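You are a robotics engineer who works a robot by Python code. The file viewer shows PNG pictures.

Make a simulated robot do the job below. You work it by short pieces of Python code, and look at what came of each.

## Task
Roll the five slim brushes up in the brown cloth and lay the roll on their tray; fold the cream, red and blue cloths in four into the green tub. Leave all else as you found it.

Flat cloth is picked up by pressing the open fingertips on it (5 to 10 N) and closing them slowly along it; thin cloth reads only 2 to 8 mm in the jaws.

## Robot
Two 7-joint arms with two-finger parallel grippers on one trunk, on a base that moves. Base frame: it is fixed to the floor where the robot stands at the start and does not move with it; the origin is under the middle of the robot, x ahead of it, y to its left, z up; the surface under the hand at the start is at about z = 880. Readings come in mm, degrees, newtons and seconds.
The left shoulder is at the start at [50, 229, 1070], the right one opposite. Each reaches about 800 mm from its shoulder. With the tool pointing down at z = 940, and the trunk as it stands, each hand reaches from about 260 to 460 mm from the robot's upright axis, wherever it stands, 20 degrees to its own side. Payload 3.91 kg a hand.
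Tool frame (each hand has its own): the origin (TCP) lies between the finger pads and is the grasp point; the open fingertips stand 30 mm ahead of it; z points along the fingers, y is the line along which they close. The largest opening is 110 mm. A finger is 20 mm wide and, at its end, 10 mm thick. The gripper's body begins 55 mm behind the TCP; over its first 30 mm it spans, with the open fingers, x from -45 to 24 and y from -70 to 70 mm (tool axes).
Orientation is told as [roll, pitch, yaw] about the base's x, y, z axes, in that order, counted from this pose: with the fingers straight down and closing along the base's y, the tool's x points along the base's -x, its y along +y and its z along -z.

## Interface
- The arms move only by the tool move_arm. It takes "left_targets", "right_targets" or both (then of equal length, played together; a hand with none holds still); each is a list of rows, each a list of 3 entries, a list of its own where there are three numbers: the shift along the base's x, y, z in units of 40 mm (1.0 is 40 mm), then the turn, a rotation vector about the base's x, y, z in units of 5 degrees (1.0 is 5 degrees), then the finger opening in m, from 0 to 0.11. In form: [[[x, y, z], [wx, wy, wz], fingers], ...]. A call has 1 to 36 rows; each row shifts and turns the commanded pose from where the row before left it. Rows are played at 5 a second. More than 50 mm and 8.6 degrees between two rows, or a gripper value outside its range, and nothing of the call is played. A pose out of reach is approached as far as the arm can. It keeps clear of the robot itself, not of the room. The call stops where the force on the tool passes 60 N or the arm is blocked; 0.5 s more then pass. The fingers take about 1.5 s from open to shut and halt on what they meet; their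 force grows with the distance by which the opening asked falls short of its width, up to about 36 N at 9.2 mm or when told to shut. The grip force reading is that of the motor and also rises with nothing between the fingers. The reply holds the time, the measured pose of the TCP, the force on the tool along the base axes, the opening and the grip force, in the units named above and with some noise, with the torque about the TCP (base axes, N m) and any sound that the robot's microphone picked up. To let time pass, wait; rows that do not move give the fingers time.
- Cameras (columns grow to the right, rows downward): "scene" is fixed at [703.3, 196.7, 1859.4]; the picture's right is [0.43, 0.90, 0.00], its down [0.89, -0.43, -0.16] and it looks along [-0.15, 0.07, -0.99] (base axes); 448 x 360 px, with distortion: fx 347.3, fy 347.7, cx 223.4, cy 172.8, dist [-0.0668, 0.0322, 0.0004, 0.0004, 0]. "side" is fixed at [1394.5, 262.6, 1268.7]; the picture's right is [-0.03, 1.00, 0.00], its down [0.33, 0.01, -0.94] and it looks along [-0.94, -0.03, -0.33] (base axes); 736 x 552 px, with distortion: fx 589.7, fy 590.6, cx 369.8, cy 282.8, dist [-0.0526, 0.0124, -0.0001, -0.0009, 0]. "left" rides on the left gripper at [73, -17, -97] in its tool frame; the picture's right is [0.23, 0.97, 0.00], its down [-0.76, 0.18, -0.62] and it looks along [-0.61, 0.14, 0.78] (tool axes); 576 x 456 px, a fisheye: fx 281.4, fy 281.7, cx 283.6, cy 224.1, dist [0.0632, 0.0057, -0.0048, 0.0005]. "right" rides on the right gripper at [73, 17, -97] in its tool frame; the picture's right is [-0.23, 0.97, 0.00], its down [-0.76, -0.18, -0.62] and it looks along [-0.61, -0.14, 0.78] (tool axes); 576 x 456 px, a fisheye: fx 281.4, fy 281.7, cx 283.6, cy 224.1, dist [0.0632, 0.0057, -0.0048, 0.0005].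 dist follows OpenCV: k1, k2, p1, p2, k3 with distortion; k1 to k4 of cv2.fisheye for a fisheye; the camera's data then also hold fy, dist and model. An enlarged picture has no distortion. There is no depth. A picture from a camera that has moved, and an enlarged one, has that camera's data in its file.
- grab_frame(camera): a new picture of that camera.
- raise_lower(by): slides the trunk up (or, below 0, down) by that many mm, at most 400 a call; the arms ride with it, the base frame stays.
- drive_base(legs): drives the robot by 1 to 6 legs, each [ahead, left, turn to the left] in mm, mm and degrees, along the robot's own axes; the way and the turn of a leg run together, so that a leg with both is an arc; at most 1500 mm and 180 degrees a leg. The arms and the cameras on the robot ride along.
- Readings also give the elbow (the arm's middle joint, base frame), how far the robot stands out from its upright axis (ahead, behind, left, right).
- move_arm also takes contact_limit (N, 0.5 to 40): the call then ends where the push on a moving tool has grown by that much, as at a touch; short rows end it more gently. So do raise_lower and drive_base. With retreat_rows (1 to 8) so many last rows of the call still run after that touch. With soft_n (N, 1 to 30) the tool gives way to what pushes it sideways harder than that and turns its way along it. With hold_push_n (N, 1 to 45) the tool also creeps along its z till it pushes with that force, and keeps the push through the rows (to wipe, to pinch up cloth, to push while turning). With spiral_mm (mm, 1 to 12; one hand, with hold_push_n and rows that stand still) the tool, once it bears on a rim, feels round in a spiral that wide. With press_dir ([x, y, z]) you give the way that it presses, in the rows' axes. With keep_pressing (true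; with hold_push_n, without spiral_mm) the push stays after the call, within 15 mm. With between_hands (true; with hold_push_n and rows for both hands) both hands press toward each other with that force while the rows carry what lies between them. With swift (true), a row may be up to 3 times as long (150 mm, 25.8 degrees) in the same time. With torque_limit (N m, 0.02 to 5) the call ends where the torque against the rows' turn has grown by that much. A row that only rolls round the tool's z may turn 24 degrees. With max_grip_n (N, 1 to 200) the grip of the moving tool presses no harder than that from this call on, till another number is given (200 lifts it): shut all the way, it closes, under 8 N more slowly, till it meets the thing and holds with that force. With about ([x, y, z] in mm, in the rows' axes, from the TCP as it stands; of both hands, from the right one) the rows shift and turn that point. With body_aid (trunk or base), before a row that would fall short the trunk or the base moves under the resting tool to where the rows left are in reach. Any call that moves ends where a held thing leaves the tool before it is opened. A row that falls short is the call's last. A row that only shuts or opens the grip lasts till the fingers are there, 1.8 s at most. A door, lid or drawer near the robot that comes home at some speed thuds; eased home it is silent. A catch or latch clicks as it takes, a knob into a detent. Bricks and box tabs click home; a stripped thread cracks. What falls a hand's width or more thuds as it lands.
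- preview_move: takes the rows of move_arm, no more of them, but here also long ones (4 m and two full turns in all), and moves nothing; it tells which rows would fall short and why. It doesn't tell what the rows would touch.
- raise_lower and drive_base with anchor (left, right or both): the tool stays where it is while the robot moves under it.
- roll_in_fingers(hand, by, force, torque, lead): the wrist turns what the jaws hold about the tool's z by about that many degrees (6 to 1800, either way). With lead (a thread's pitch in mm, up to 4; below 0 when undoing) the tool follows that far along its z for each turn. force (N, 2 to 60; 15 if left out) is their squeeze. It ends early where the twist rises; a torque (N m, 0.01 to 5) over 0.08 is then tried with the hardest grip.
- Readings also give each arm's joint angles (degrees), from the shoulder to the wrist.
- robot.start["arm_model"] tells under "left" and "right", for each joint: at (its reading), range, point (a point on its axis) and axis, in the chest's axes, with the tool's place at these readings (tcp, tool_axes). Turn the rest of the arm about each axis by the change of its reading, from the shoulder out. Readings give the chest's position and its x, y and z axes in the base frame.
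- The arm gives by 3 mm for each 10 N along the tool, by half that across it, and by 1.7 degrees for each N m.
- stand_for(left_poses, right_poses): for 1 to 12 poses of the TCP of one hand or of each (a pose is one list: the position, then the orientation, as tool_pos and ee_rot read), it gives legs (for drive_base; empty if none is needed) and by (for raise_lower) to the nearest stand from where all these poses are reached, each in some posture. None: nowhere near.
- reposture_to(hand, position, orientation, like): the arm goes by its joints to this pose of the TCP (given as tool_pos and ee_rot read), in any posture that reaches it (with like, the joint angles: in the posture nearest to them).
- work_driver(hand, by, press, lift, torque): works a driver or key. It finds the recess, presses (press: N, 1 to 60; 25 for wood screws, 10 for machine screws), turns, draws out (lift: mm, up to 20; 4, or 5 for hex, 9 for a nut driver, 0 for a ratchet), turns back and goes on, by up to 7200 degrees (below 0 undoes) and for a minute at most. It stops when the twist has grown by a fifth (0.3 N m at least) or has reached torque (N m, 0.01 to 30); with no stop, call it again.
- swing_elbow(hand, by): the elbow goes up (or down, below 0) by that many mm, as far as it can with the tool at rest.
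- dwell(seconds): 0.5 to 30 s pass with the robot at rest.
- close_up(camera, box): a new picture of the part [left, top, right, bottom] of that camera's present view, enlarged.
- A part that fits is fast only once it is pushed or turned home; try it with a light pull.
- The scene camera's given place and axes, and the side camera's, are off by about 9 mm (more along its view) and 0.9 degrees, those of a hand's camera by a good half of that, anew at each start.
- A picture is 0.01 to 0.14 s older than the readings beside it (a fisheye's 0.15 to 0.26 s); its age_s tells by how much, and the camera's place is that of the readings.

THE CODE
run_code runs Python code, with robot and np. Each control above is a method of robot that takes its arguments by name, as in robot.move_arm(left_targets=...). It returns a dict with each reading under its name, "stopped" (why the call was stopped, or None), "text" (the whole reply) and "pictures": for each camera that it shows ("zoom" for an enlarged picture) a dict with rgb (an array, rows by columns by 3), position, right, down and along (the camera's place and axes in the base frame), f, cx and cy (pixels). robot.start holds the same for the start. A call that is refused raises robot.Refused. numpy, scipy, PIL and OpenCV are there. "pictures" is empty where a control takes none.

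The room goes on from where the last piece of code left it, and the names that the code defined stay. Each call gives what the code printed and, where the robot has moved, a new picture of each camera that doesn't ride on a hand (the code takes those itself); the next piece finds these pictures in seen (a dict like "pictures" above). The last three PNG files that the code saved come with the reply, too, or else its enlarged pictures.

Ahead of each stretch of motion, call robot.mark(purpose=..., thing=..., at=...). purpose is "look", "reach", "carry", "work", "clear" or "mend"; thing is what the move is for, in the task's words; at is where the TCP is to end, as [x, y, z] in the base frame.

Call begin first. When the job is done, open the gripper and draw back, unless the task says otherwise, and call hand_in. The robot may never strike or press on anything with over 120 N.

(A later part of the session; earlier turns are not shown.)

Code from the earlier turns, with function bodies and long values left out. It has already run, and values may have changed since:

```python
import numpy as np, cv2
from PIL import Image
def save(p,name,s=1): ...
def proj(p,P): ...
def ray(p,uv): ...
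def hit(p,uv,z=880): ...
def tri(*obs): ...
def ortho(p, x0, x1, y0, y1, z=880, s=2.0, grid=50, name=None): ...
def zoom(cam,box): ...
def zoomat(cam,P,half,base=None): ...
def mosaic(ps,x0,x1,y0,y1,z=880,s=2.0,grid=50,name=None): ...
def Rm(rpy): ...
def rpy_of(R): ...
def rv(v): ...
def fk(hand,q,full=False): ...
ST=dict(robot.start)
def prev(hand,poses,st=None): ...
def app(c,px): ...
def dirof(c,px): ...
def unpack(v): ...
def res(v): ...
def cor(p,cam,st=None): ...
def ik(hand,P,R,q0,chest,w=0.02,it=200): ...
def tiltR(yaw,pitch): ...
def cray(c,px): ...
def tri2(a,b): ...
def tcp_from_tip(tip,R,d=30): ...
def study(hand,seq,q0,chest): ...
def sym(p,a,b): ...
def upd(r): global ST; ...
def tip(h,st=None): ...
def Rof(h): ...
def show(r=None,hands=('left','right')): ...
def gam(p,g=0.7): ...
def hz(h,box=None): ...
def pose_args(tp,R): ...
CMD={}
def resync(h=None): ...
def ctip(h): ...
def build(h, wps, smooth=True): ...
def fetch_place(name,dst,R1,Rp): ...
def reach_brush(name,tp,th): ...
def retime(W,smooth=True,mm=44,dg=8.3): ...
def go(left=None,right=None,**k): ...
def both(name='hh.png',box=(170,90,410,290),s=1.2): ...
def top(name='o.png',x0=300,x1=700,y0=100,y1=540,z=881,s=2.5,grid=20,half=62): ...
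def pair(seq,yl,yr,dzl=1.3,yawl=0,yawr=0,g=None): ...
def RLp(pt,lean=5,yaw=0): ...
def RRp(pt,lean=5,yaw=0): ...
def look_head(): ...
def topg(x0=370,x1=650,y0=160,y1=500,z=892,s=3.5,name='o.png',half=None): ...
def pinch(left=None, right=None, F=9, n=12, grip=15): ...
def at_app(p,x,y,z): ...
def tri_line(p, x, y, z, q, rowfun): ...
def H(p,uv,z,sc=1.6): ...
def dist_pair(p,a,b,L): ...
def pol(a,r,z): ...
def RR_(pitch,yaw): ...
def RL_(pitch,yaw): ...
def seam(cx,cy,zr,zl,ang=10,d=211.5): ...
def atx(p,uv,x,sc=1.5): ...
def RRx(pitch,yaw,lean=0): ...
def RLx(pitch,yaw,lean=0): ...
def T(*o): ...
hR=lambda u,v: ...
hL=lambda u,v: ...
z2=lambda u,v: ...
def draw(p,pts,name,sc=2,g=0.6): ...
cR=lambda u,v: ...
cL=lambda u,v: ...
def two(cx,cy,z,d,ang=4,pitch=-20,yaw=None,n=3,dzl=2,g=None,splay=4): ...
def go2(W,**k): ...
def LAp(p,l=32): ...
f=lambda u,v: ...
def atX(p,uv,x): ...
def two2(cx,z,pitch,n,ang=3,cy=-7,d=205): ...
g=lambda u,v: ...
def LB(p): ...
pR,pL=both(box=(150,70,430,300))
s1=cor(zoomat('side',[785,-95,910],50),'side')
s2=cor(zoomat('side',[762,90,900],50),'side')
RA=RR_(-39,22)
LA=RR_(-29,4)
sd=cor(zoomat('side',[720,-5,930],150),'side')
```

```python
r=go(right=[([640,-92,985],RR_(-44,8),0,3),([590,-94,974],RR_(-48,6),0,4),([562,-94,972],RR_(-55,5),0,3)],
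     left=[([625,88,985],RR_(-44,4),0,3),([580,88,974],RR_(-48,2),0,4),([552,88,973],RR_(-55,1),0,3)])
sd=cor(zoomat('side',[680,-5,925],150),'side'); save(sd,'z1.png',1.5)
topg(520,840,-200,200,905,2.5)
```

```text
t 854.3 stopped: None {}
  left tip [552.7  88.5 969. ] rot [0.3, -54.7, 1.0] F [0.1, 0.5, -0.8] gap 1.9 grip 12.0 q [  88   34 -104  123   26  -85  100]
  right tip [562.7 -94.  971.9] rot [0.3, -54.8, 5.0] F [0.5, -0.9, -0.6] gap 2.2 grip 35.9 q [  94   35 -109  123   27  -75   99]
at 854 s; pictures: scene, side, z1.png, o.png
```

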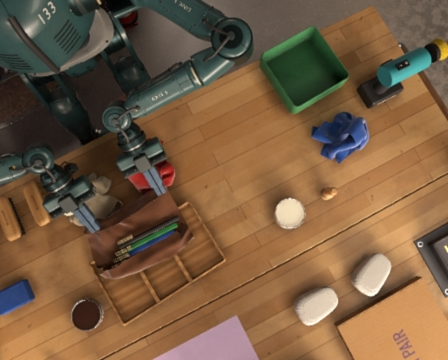

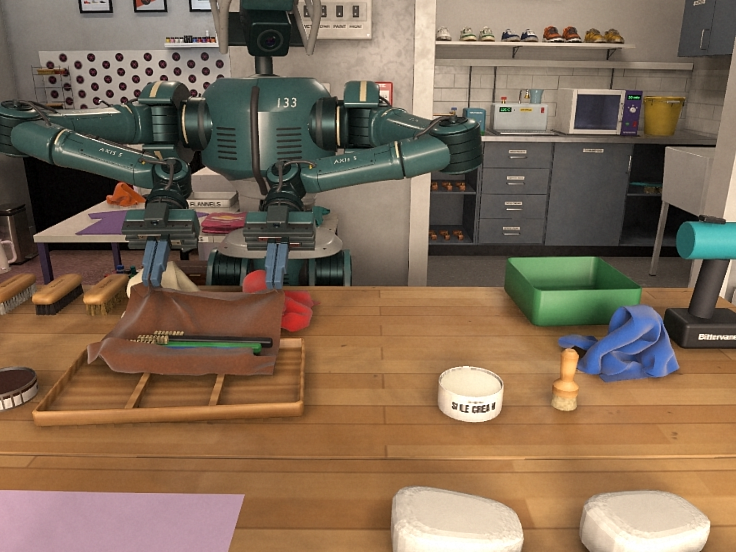

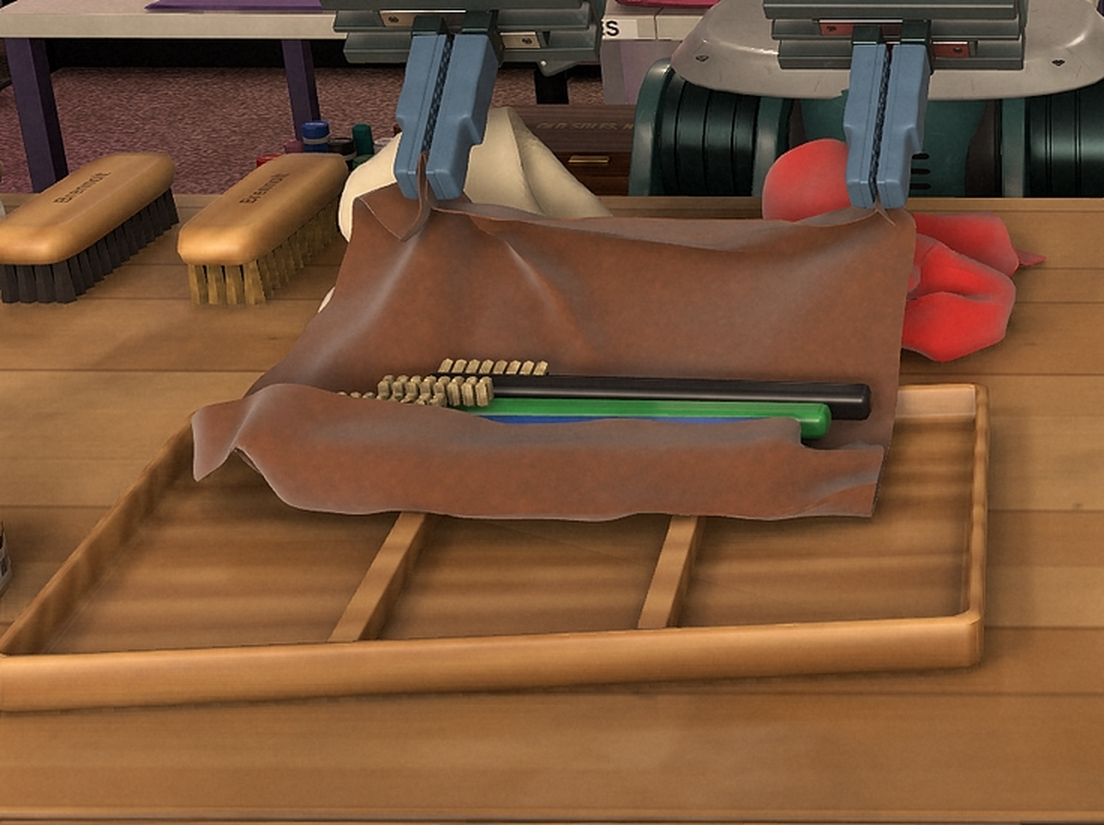

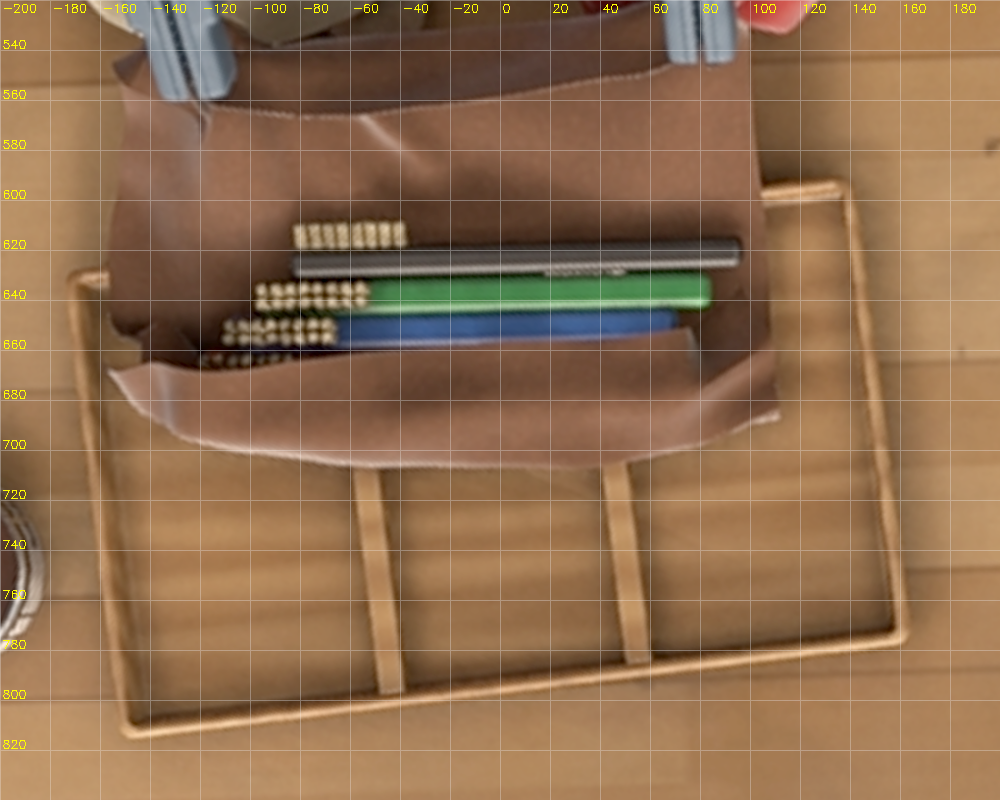

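```python
print(tip('left'),tip('right'),ST['left_finger_gap'],ST['right_finger_gap'])
topg(480,820,-220,200,900,2.5)
sd=cor(zoomat('side',[650,-10,910],190),'side'); save(sd,'z1.png',1.5)
pR,pL=both()
import inspect
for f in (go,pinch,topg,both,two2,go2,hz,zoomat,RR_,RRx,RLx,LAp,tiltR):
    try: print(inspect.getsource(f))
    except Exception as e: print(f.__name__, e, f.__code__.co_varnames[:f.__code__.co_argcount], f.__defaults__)
```

```text
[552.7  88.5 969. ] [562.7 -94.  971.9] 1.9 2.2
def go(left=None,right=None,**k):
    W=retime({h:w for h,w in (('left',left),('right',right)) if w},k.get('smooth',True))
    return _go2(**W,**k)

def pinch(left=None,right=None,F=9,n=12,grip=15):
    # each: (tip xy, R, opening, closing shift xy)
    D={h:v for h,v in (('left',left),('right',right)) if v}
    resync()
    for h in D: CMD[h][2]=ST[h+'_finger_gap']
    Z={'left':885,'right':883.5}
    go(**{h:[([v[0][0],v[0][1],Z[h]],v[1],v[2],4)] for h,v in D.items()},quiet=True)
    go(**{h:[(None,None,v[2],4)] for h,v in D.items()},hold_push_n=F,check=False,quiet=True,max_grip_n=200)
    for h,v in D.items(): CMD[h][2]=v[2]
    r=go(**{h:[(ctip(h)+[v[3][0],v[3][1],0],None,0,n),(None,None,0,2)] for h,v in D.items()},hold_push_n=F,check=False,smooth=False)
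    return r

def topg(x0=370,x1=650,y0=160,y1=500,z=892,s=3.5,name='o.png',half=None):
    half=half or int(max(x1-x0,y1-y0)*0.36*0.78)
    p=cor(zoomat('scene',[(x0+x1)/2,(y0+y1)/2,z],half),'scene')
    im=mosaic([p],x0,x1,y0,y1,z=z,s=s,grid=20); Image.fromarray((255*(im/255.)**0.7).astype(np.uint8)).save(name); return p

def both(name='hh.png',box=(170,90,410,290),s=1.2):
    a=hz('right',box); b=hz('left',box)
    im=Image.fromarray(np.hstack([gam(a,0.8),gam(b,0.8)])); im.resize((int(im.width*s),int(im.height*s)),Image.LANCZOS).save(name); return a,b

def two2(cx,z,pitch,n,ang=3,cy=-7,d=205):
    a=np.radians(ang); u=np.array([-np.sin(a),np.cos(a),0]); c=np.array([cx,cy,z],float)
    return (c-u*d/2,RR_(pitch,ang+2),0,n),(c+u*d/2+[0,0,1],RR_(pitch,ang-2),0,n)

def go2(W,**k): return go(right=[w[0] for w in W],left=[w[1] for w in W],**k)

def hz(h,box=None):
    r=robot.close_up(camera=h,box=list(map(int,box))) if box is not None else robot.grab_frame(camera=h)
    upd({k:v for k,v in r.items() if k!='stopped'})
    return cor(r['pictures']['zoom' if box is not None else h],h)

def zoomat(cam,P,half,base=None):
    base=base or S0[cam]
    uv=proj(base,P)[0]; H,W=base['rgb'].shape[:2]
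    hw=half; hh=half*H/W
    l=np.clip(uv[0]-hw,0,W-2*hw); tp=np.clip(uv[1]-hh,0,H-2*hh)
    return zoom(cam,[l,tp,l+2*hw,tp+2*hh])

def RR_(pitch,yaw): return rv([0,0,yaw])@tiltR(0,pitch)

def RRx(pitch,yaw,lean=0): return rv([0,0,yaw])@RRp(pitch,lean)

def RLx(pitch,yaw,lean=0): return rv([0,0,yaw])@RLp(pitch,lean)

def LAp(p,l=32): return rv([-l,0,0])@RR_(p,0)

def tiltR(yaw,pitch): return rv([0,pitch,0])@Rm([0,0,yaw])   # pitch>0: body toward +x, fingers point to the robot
at 854 s; pictures: o.png, z1.png, hh.png
```

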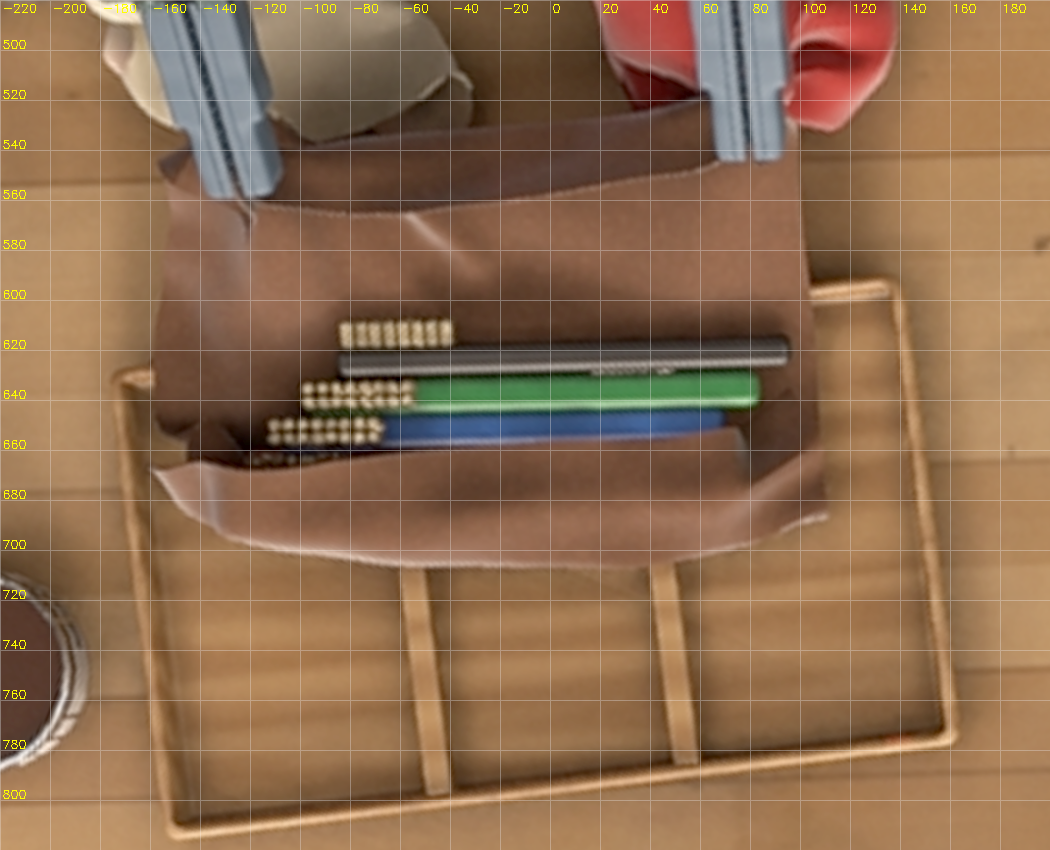

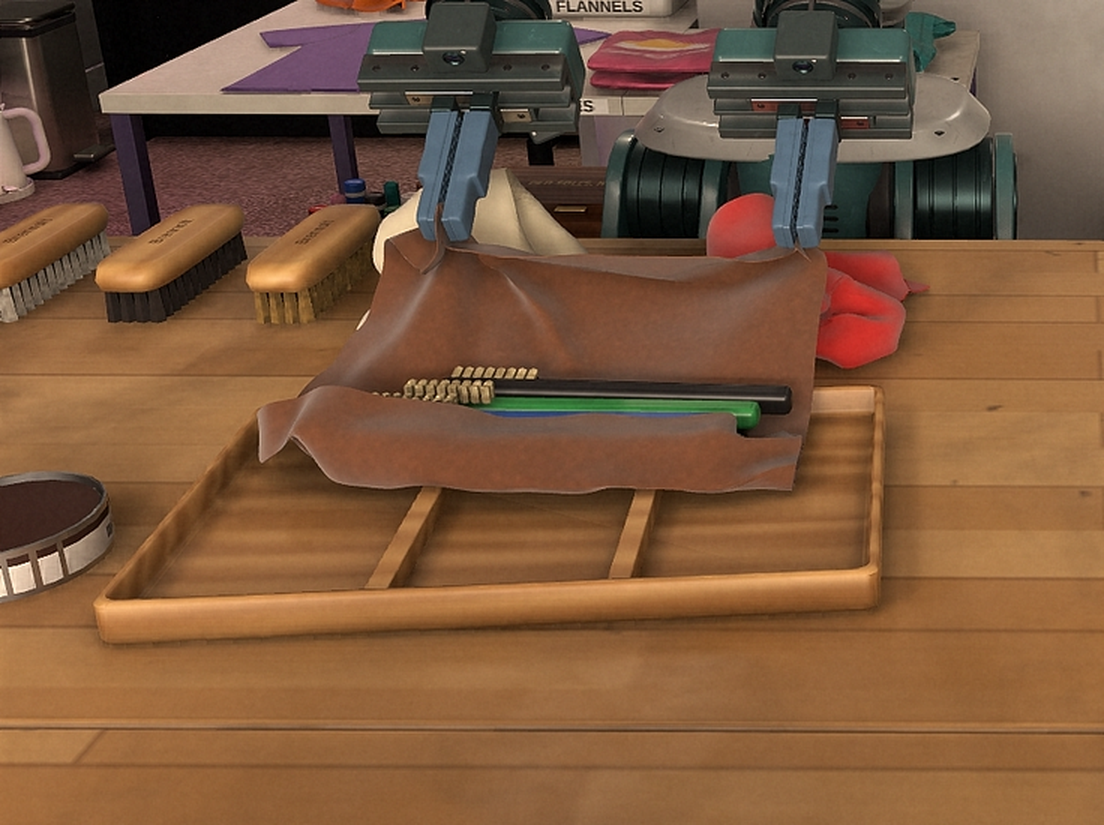

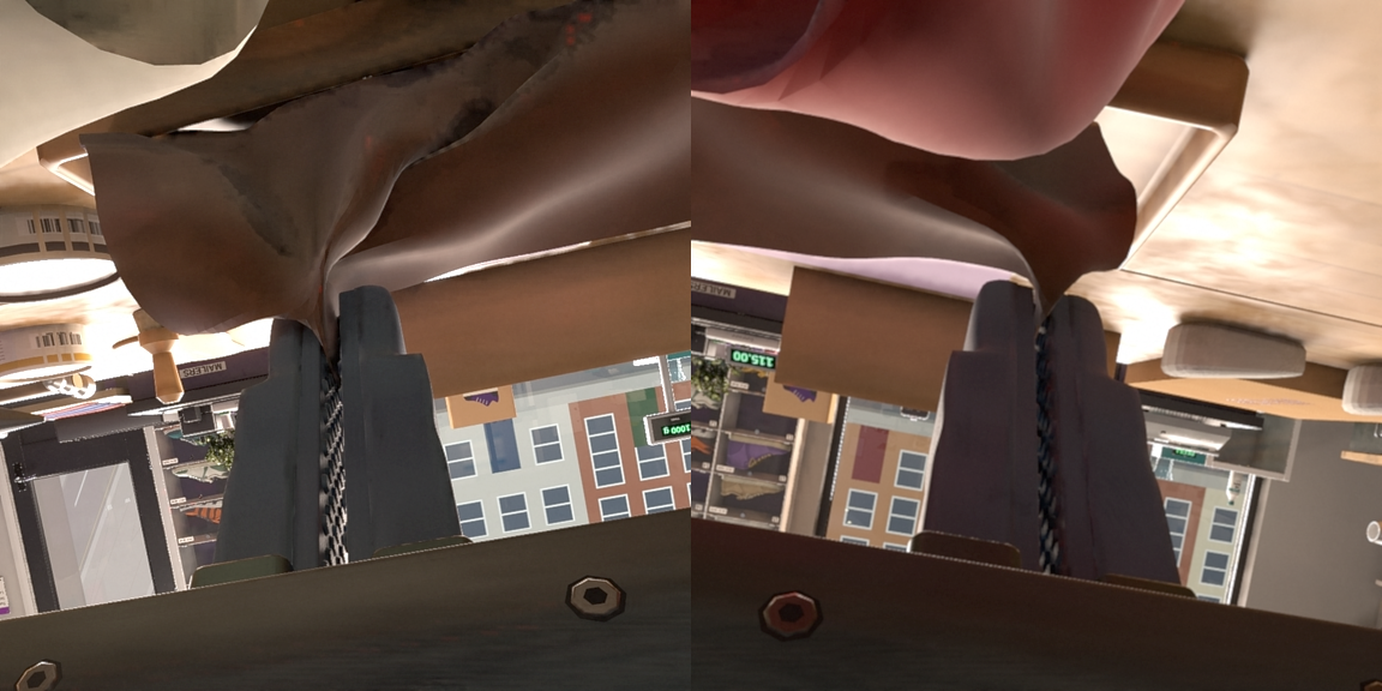

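```python
robot.mark(purpose='mend',thing='brown cloth: let the tail go, reach for the inner flap',at=[635,-100,950])
resync()
for h in ('left','right'): CMD[h][2]=0
go(right=[(None,None,36,4),([566,-95,985],RR_(-50,4),36,3),([632,-105,955],RR_(-28,3),36,7)],
   left=[(None,None,36,4),([556,87,983],RR_(-50,1),36,3),([628,55,955],RR_(-28,1),36,7)])
topg(460,820,-220,200,900,2.5)
sd=cor(zoomat('side',[650,-10,910],190),'side'); save(sd,'z1.png',1.5)
pR,pL=both()
```

```text
t 858.7 stopped: None {}
  left tip [627.4  54.6 955.9] rot [-0.1, -28.2, 1.1] F [-0.8, 0.9, -0.4] gap 35.9 grip 0.0 q [ 90  22 -94  88  64 -76  71]
  right tip [ 631.6 -105.3  955.5] rot [0.0, -28.3, 3.0] F [0.0, -0.6, -0.3] gap 36.4 grip 0.1 q [  97   28 -103   91   70  -67   67]
at 859 s; pictures: scene, side, o.png, z1.png, hh.png
```

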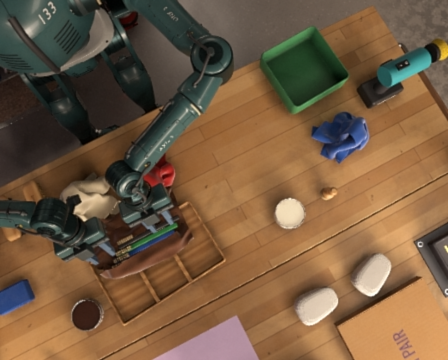

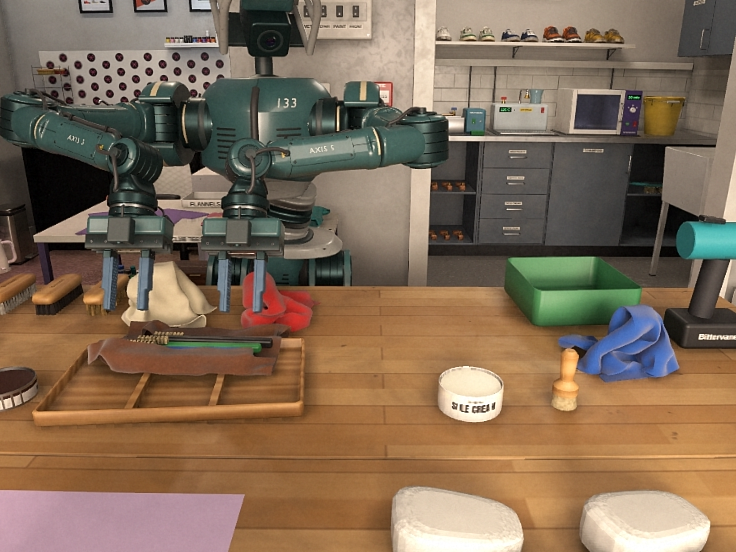

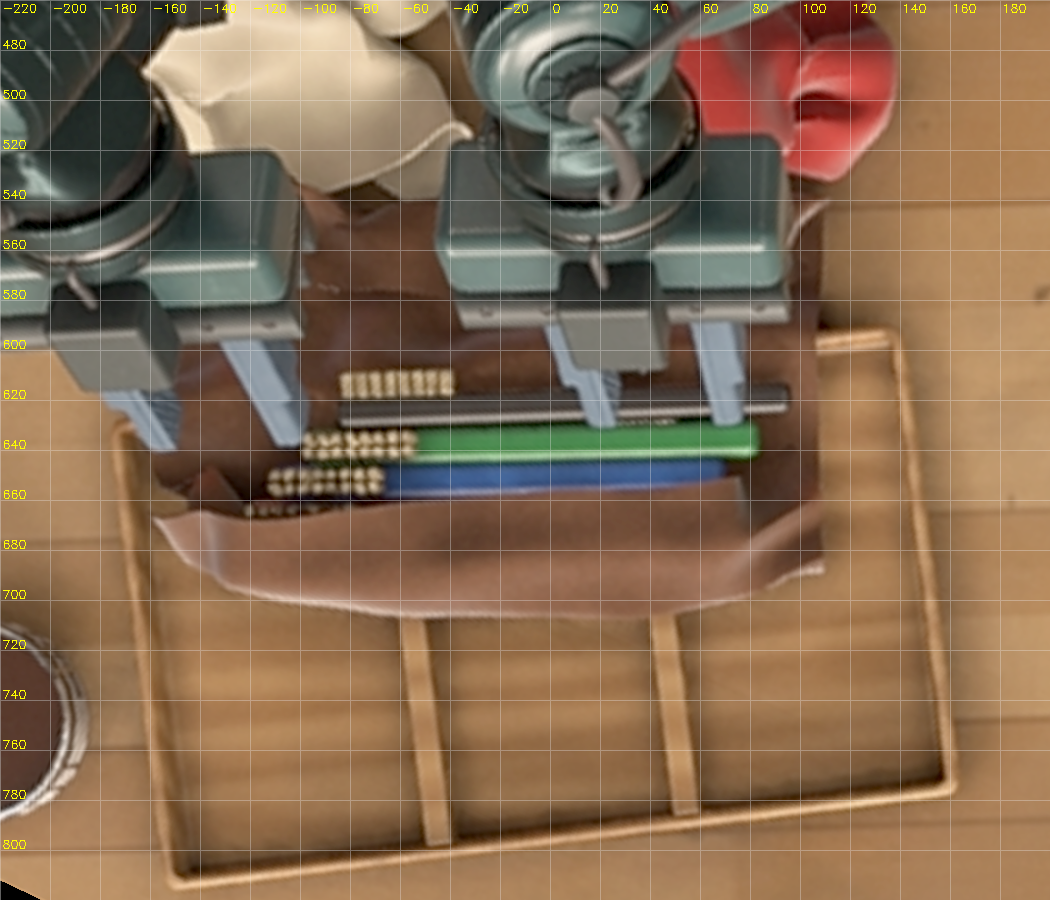

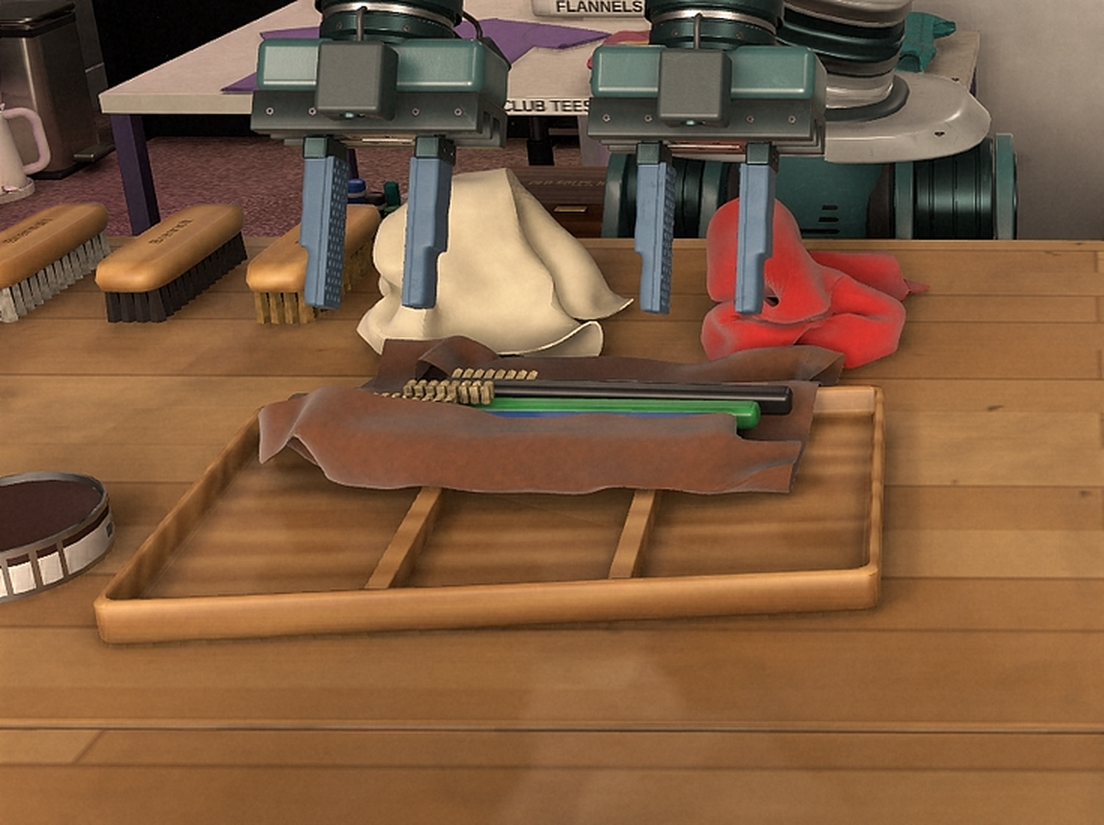

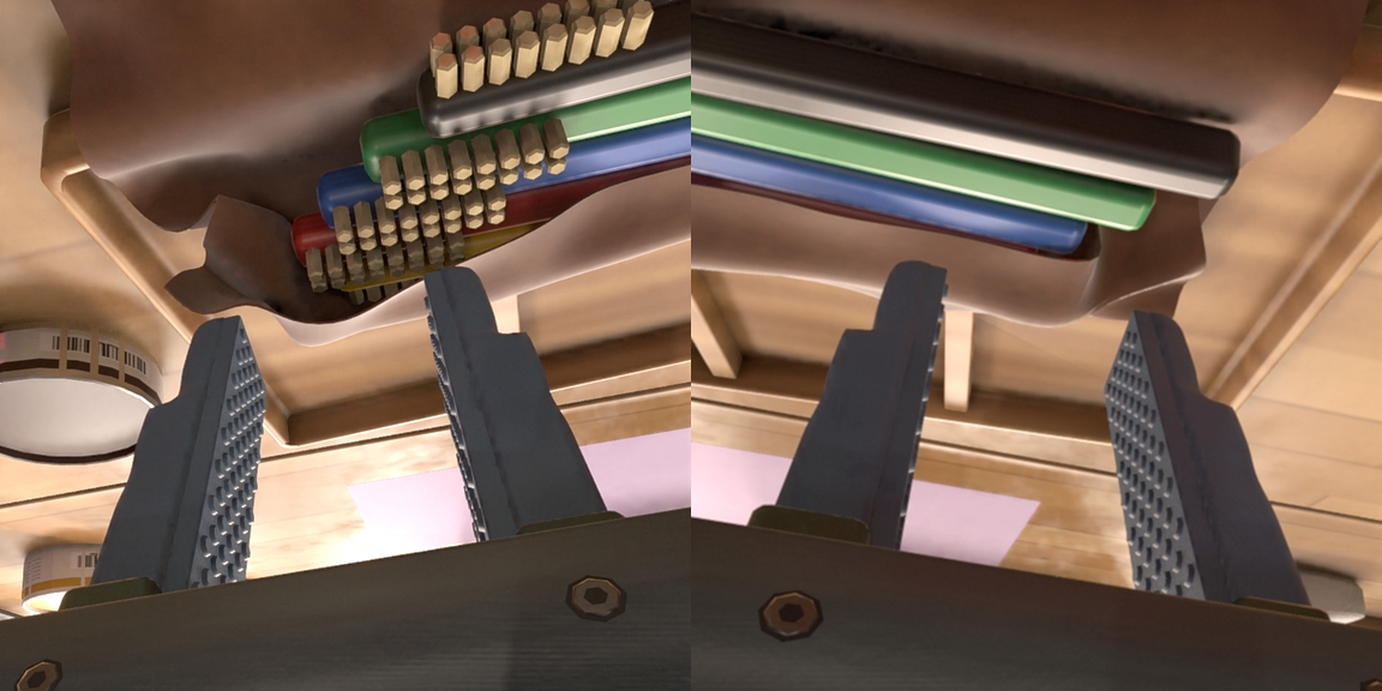

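```python
pR=hz('right',(170,60,400,242)); pL=hz('left',(170,60,400,242))
Image.fromarray(gam(pR,0.7)).resize((1152,912),Image.LANCZOS).save('r.png'); Image.fromarray(gam(pL,0.7)).resize((1152,912),Image.LANCZOS).save('l.png')
print(pR['rgb'].shape)
sd=cor(zoomat('side',[670,-25,905],125),'side'); save(sd,'z1.png',1.5)
print(sd['rgb'].shape)
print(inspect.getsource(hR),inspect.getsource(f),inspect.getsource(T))
```

```text
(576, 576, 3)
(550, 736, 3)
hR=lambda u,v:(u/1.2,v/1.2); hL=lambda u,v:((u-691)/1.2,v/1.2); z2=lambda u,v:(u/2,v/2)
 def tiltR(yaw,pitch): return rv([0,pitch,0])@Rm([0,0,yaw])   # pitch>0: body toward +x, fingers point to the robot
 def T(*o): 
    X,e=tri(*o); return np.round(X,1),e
at 859 s; pictures: r.png, l.png, z1.png
```

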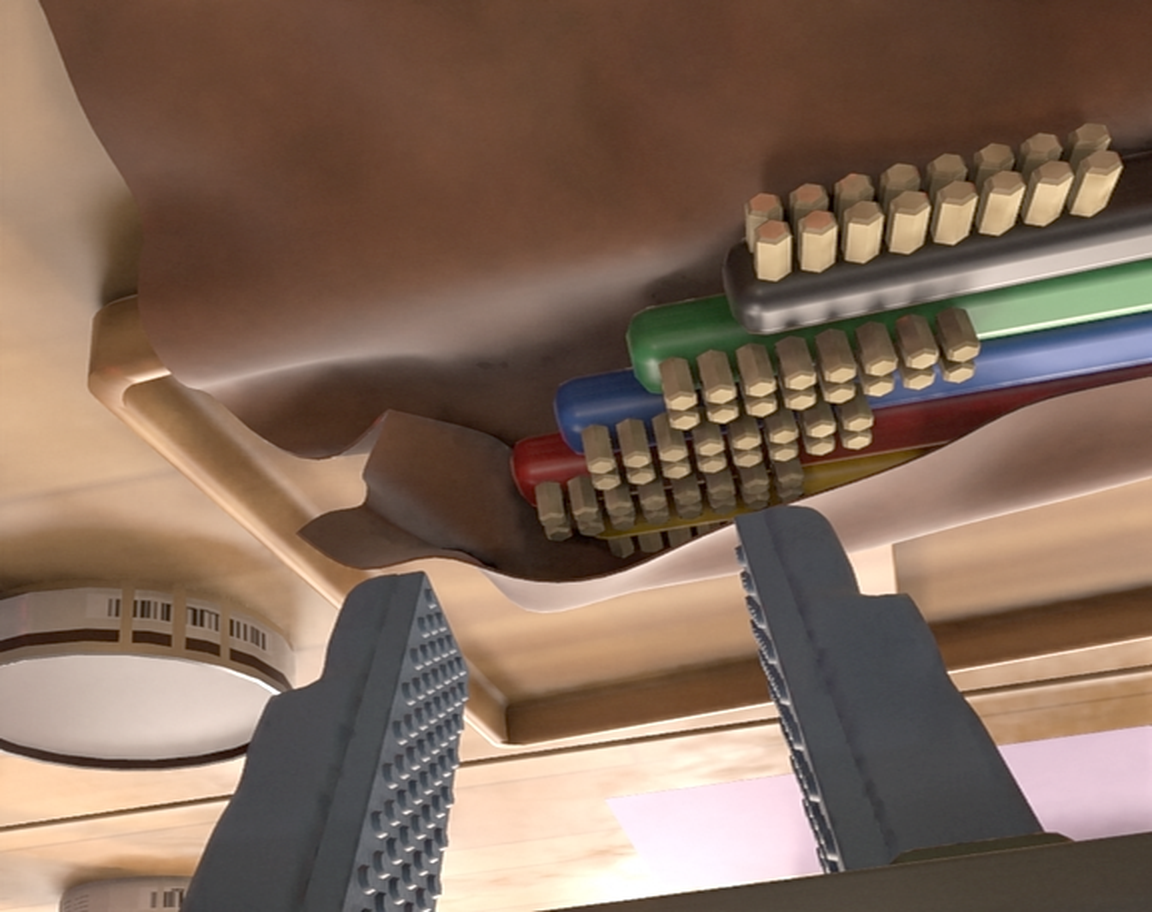

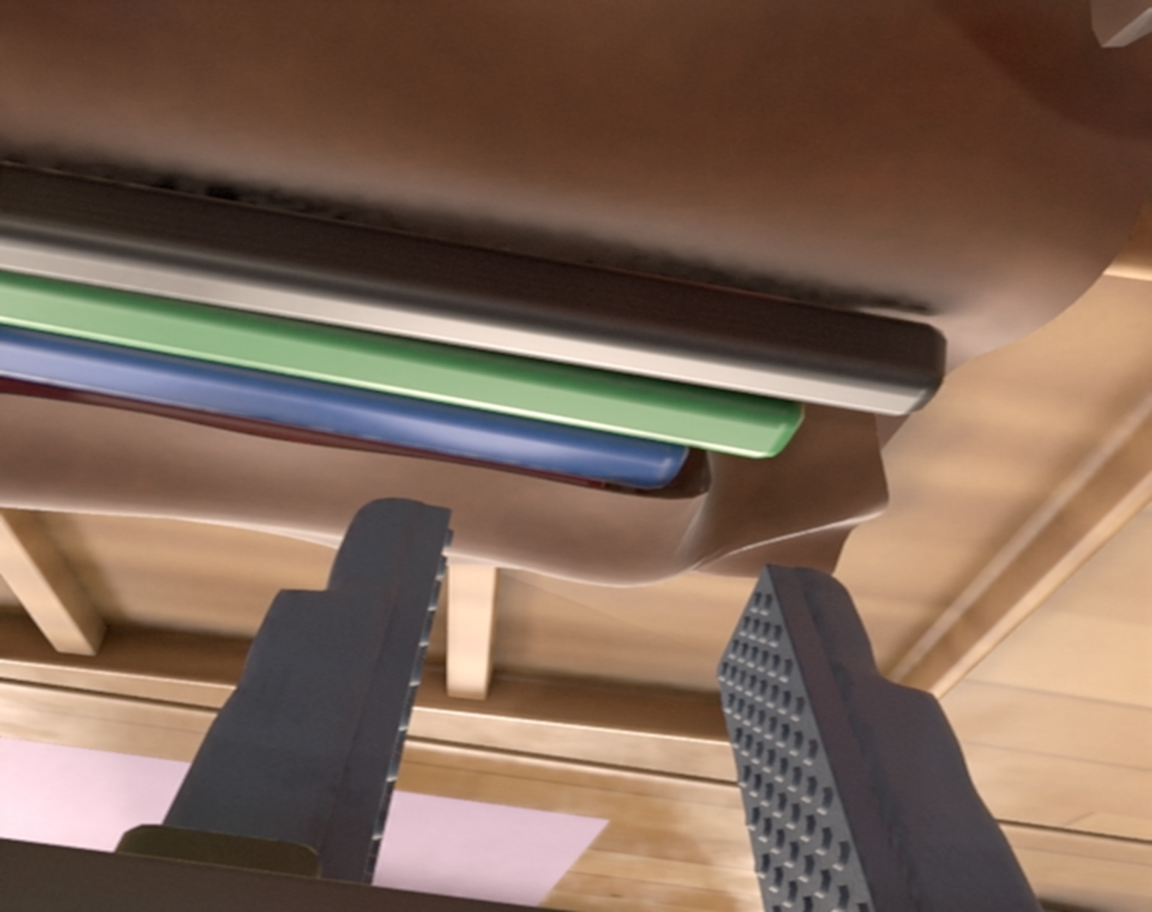

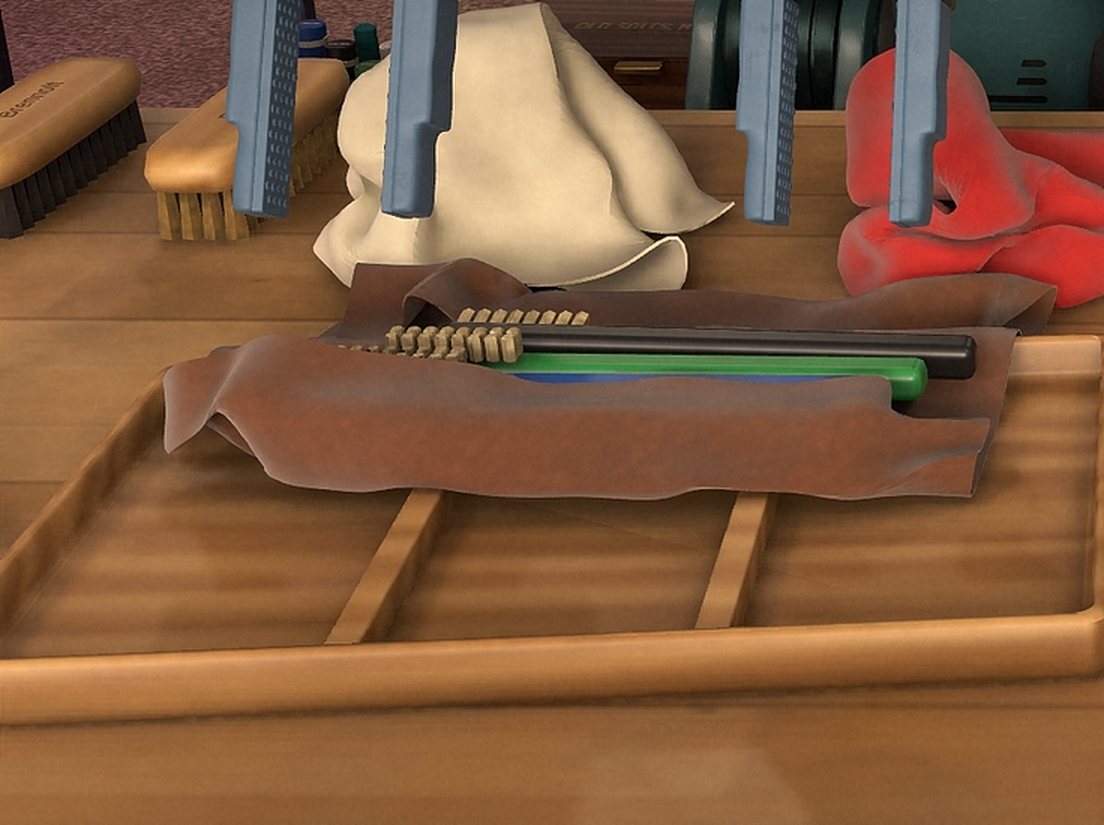

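```python
q=lambda u,v:(u/2,v*576/912); s15=lambda u,v:(u/1.5,v/1.5)
print('peak',T((pR,q(570,582)),(sd,s15(270,337))))
print('corner',T((pR,q(298,533)),(sd,s15(168,367))), T((pR,q(298,533)),(sd,s15(170,452))))
print('side bit',T((pR,q(388,410)),(sd,s15(212,352))))
print('L step',T((pL,q(708,490)),(sd,s15(888,378))),'L corner',T((pL,q(885,510)),(sd,s15(988,420))))
print('black end top',T((pL,q(925,400)),(sd,s15(970,340))),'green end',T((pL,q(780,445)),(sd,s15(920,362))))
for n,uv,z in (('red head',(515,470),903),('blue head',(558,410),903),('green head',(630,340),903),('black head',(728,280),905),('yellow head',(595,535),908)): print(n,np.round(hit(pR,q(*uv),z),1))
for n,uv,z in (('blue end',(675,470),907),('green end',(790,430),907),('black end',(935,380),908)): print(n,np.round(hit(pL,q(*uv),z),1))
for uv in ((700,535),(850,490),(950,440),(1050,400),(1140,375)): print(uv,np.round(atX(pR,q(*uv),661),1))
```

```text
peak (array([ 671.5, -113.2,  929. ]), [3.2, 3.2])
corner (array([ 662.4, -154.1,  913.3]), [2.3, 2.3]) (array([ 679.4, -154.8,  894.9]), [4.6, 4.6])
side bit (array([ 644.8, -140. ,  907.9]), [10.8, 10.8])
L step (array([653.2,  75. , 910.8]), [0.5, 0.5]) L corner (array([661.3, 108.6, 900.4]), [0.5, 0.5])
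black end top (array([621.9,  95.6, 910. ]), [0.5, 0.5]) green end (array([638.8,  81.8, 909.7]), [1.0, 1.0])
red head [ 664.  -115.7  903. ]
blue head [ 649.  -106.1  903. ]
green head [634.9 -93.5 903. ]
black head [623.8 -79.6 905. ]
yellow head [ 683.4 -105.4  908. ]
blue end [653.7  69.1 907. ]
green end [637.6  81.8 907. ]
black end [619.2  95.2 908. ]
(700, 535) [661. -89. 928.]
(850, 490) [661. -65. 923.]
(950, 440) [661. -48. 915.]
(1050, 400) [661. -31. 909.]
(1140, 375) [661. -17. 906.]
at 859 s; pictures: none, as the robot has not moved
```

```python
robot.mark(purpose='mend',thing='brown cloth: open the inner flap',at=[718,-120,926])
go(right=[([645,-130,930],RR_(-12,0),0,5),([647,-131,910],None,0,3),([668,-130,914],None,0,3),([690,-126,922],RR_(-16,0),0,3),([716,-121,926],RR_(-20,0),0,3)],
   left=[([636,38,935],RR_(-8,0),48,5),([638,38,919],None,48,3),(None,None,48,9)])
sd=cor(zoomat('side',[670,-25,905],150),'side'); save(sd,'z1.png',1.5)
pR,pL=both(box=(150,70,430,300))
```

```text
t 862.5 stopped: None {}
  left tip [638.   38.5 919.4] rot [0.0, -8.2, 0.1] F [-0.5, 1.3, -0.2] gap 48.3 grip 0.1 q [ 86   9 -90  59  81 -82  50]
  right tip [ 715.9 -121.6  925.8] rot [0.0, -19.9, -0.1] F [0.3, -0.2, 0.0] gap 0.0 grip 27.3 q [ 90  14 -99  52  83 -67  42]
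at 862 s; pictures: scene, side, z1.png, hh.png
```

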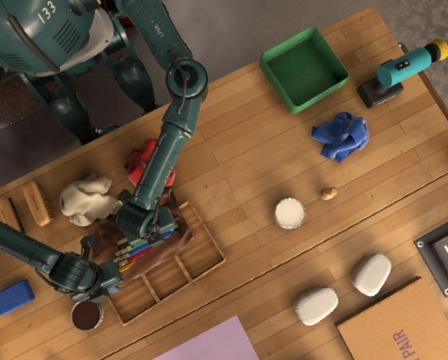

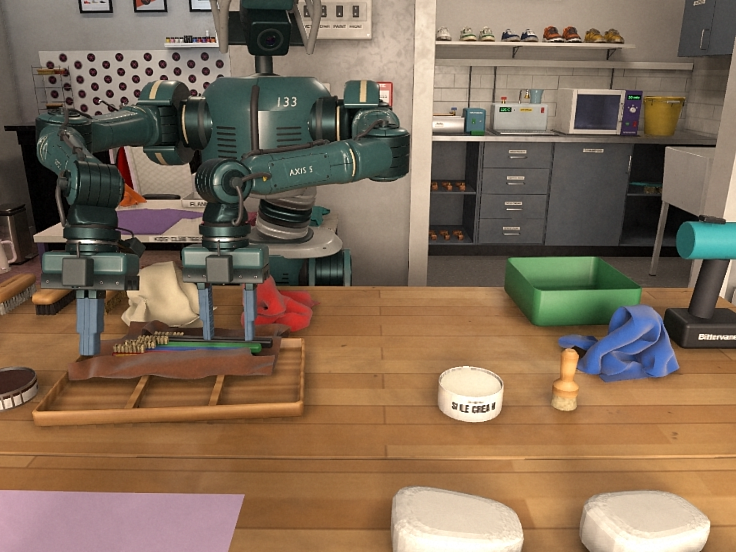

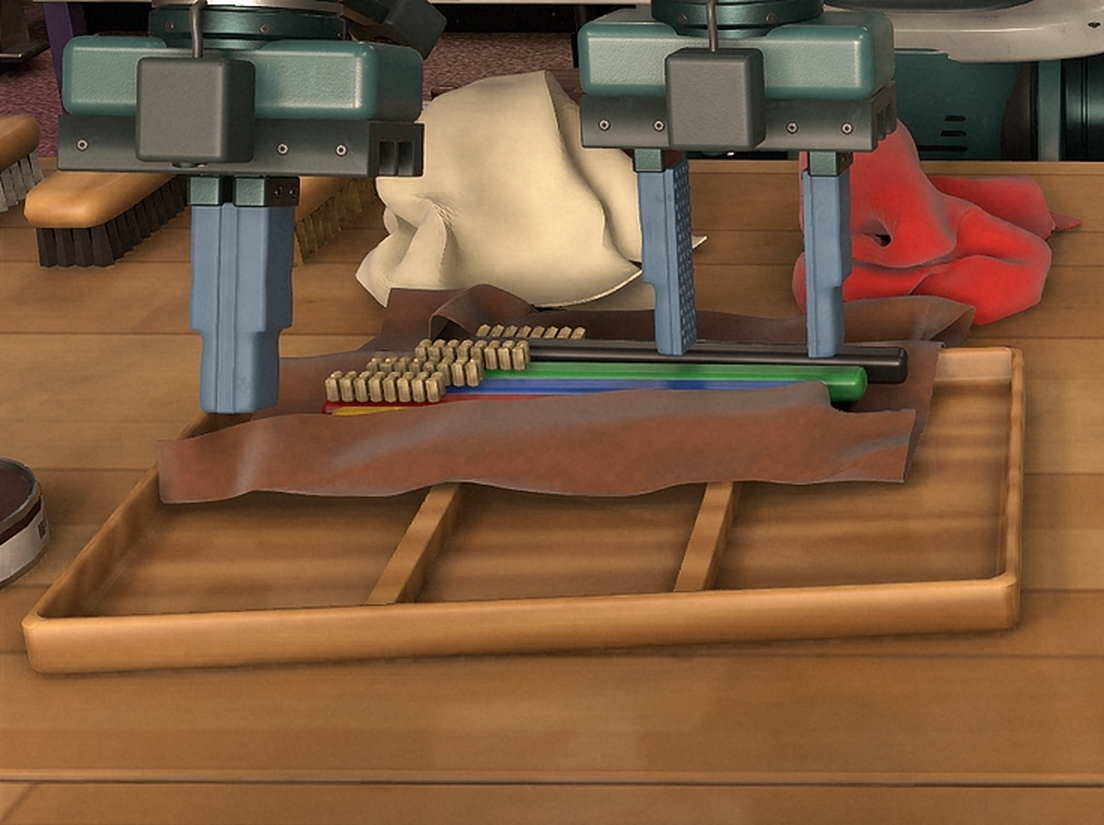

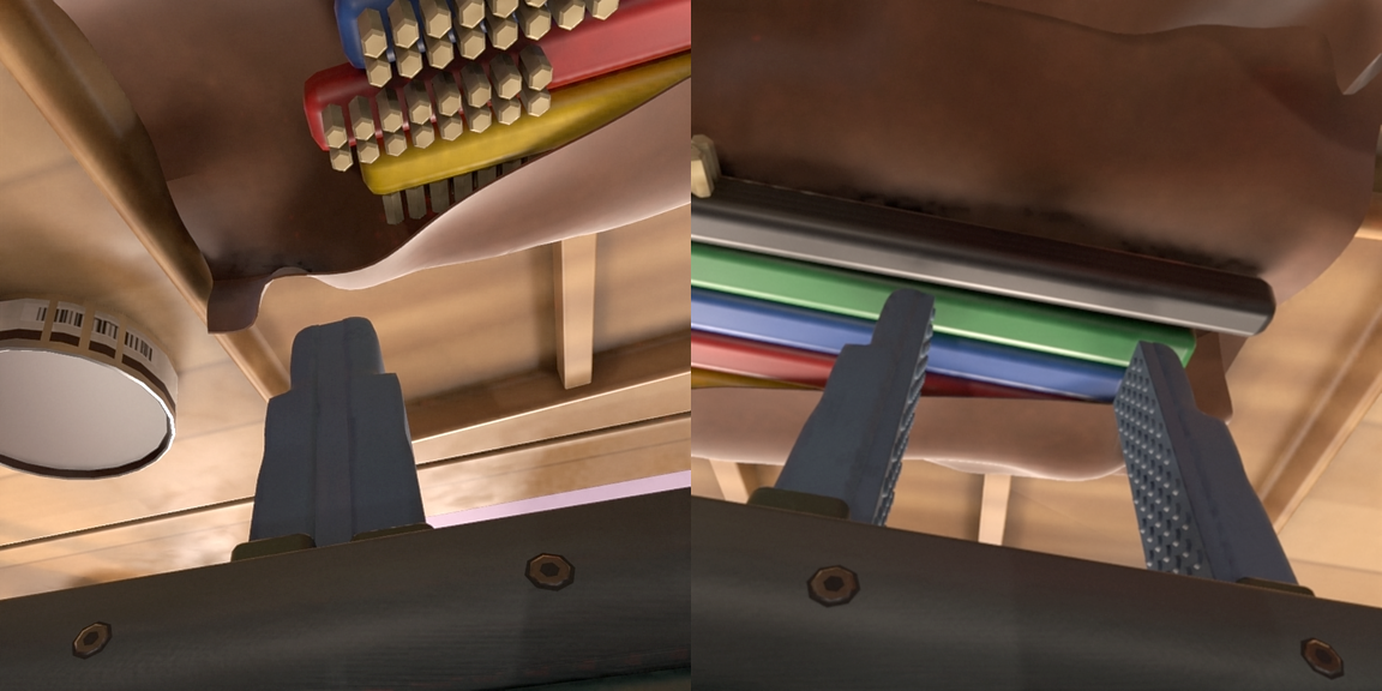

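```python
go(right=[([690,-131,920],RR_(-15,0),0,3),([686,-131,899],None,0,3),([712,-128,901],RR_(-20,0),0,3),([740,-124,903],RR_(-26,0),0,3)],
   left=[([668,38,921],RR_(-9,0),48,4),([670,38,917],None,48,2)])
r=go(left=[(None,None,48,3)],hold_push_n=2.5,press_dir=[0,0,-1],check=False)
sd=cor(zoomat('side',[670,-25,905],150),'side'); save(sd,'z1.png',1.5)
pR,pL=both(box=(150,70,430,300))
```

```text
t 865.2 stopped: None {}
  left tip [669.8  38.4 917.7] rot [0.1, -9.1, 0.0] F [-0.6, 1.2, -0.4] gap 48.3 grip 0.1 q [ 86   3 -89  45  80 -81  42]
  right tip [ 739.5 -124.8  903. ] rot [0.0, -26.0, -0.1] F [-0.1, -0.4, -0.4] gap 0.0 grip 27.6 q [  88   13 -103   50   79  -59   43]
t 866.2 stopped: None {}
  left tip [669.8  38.3 914.2] rot [0.1, -9.1, 0.0] F [-0.5, 1.1, 0.8] gap 48.3 grip 0.0 q [ 85   3 -89  45  80 -80  42]
at 866 s; pictures: scene, side, z1.png, hh.png
```

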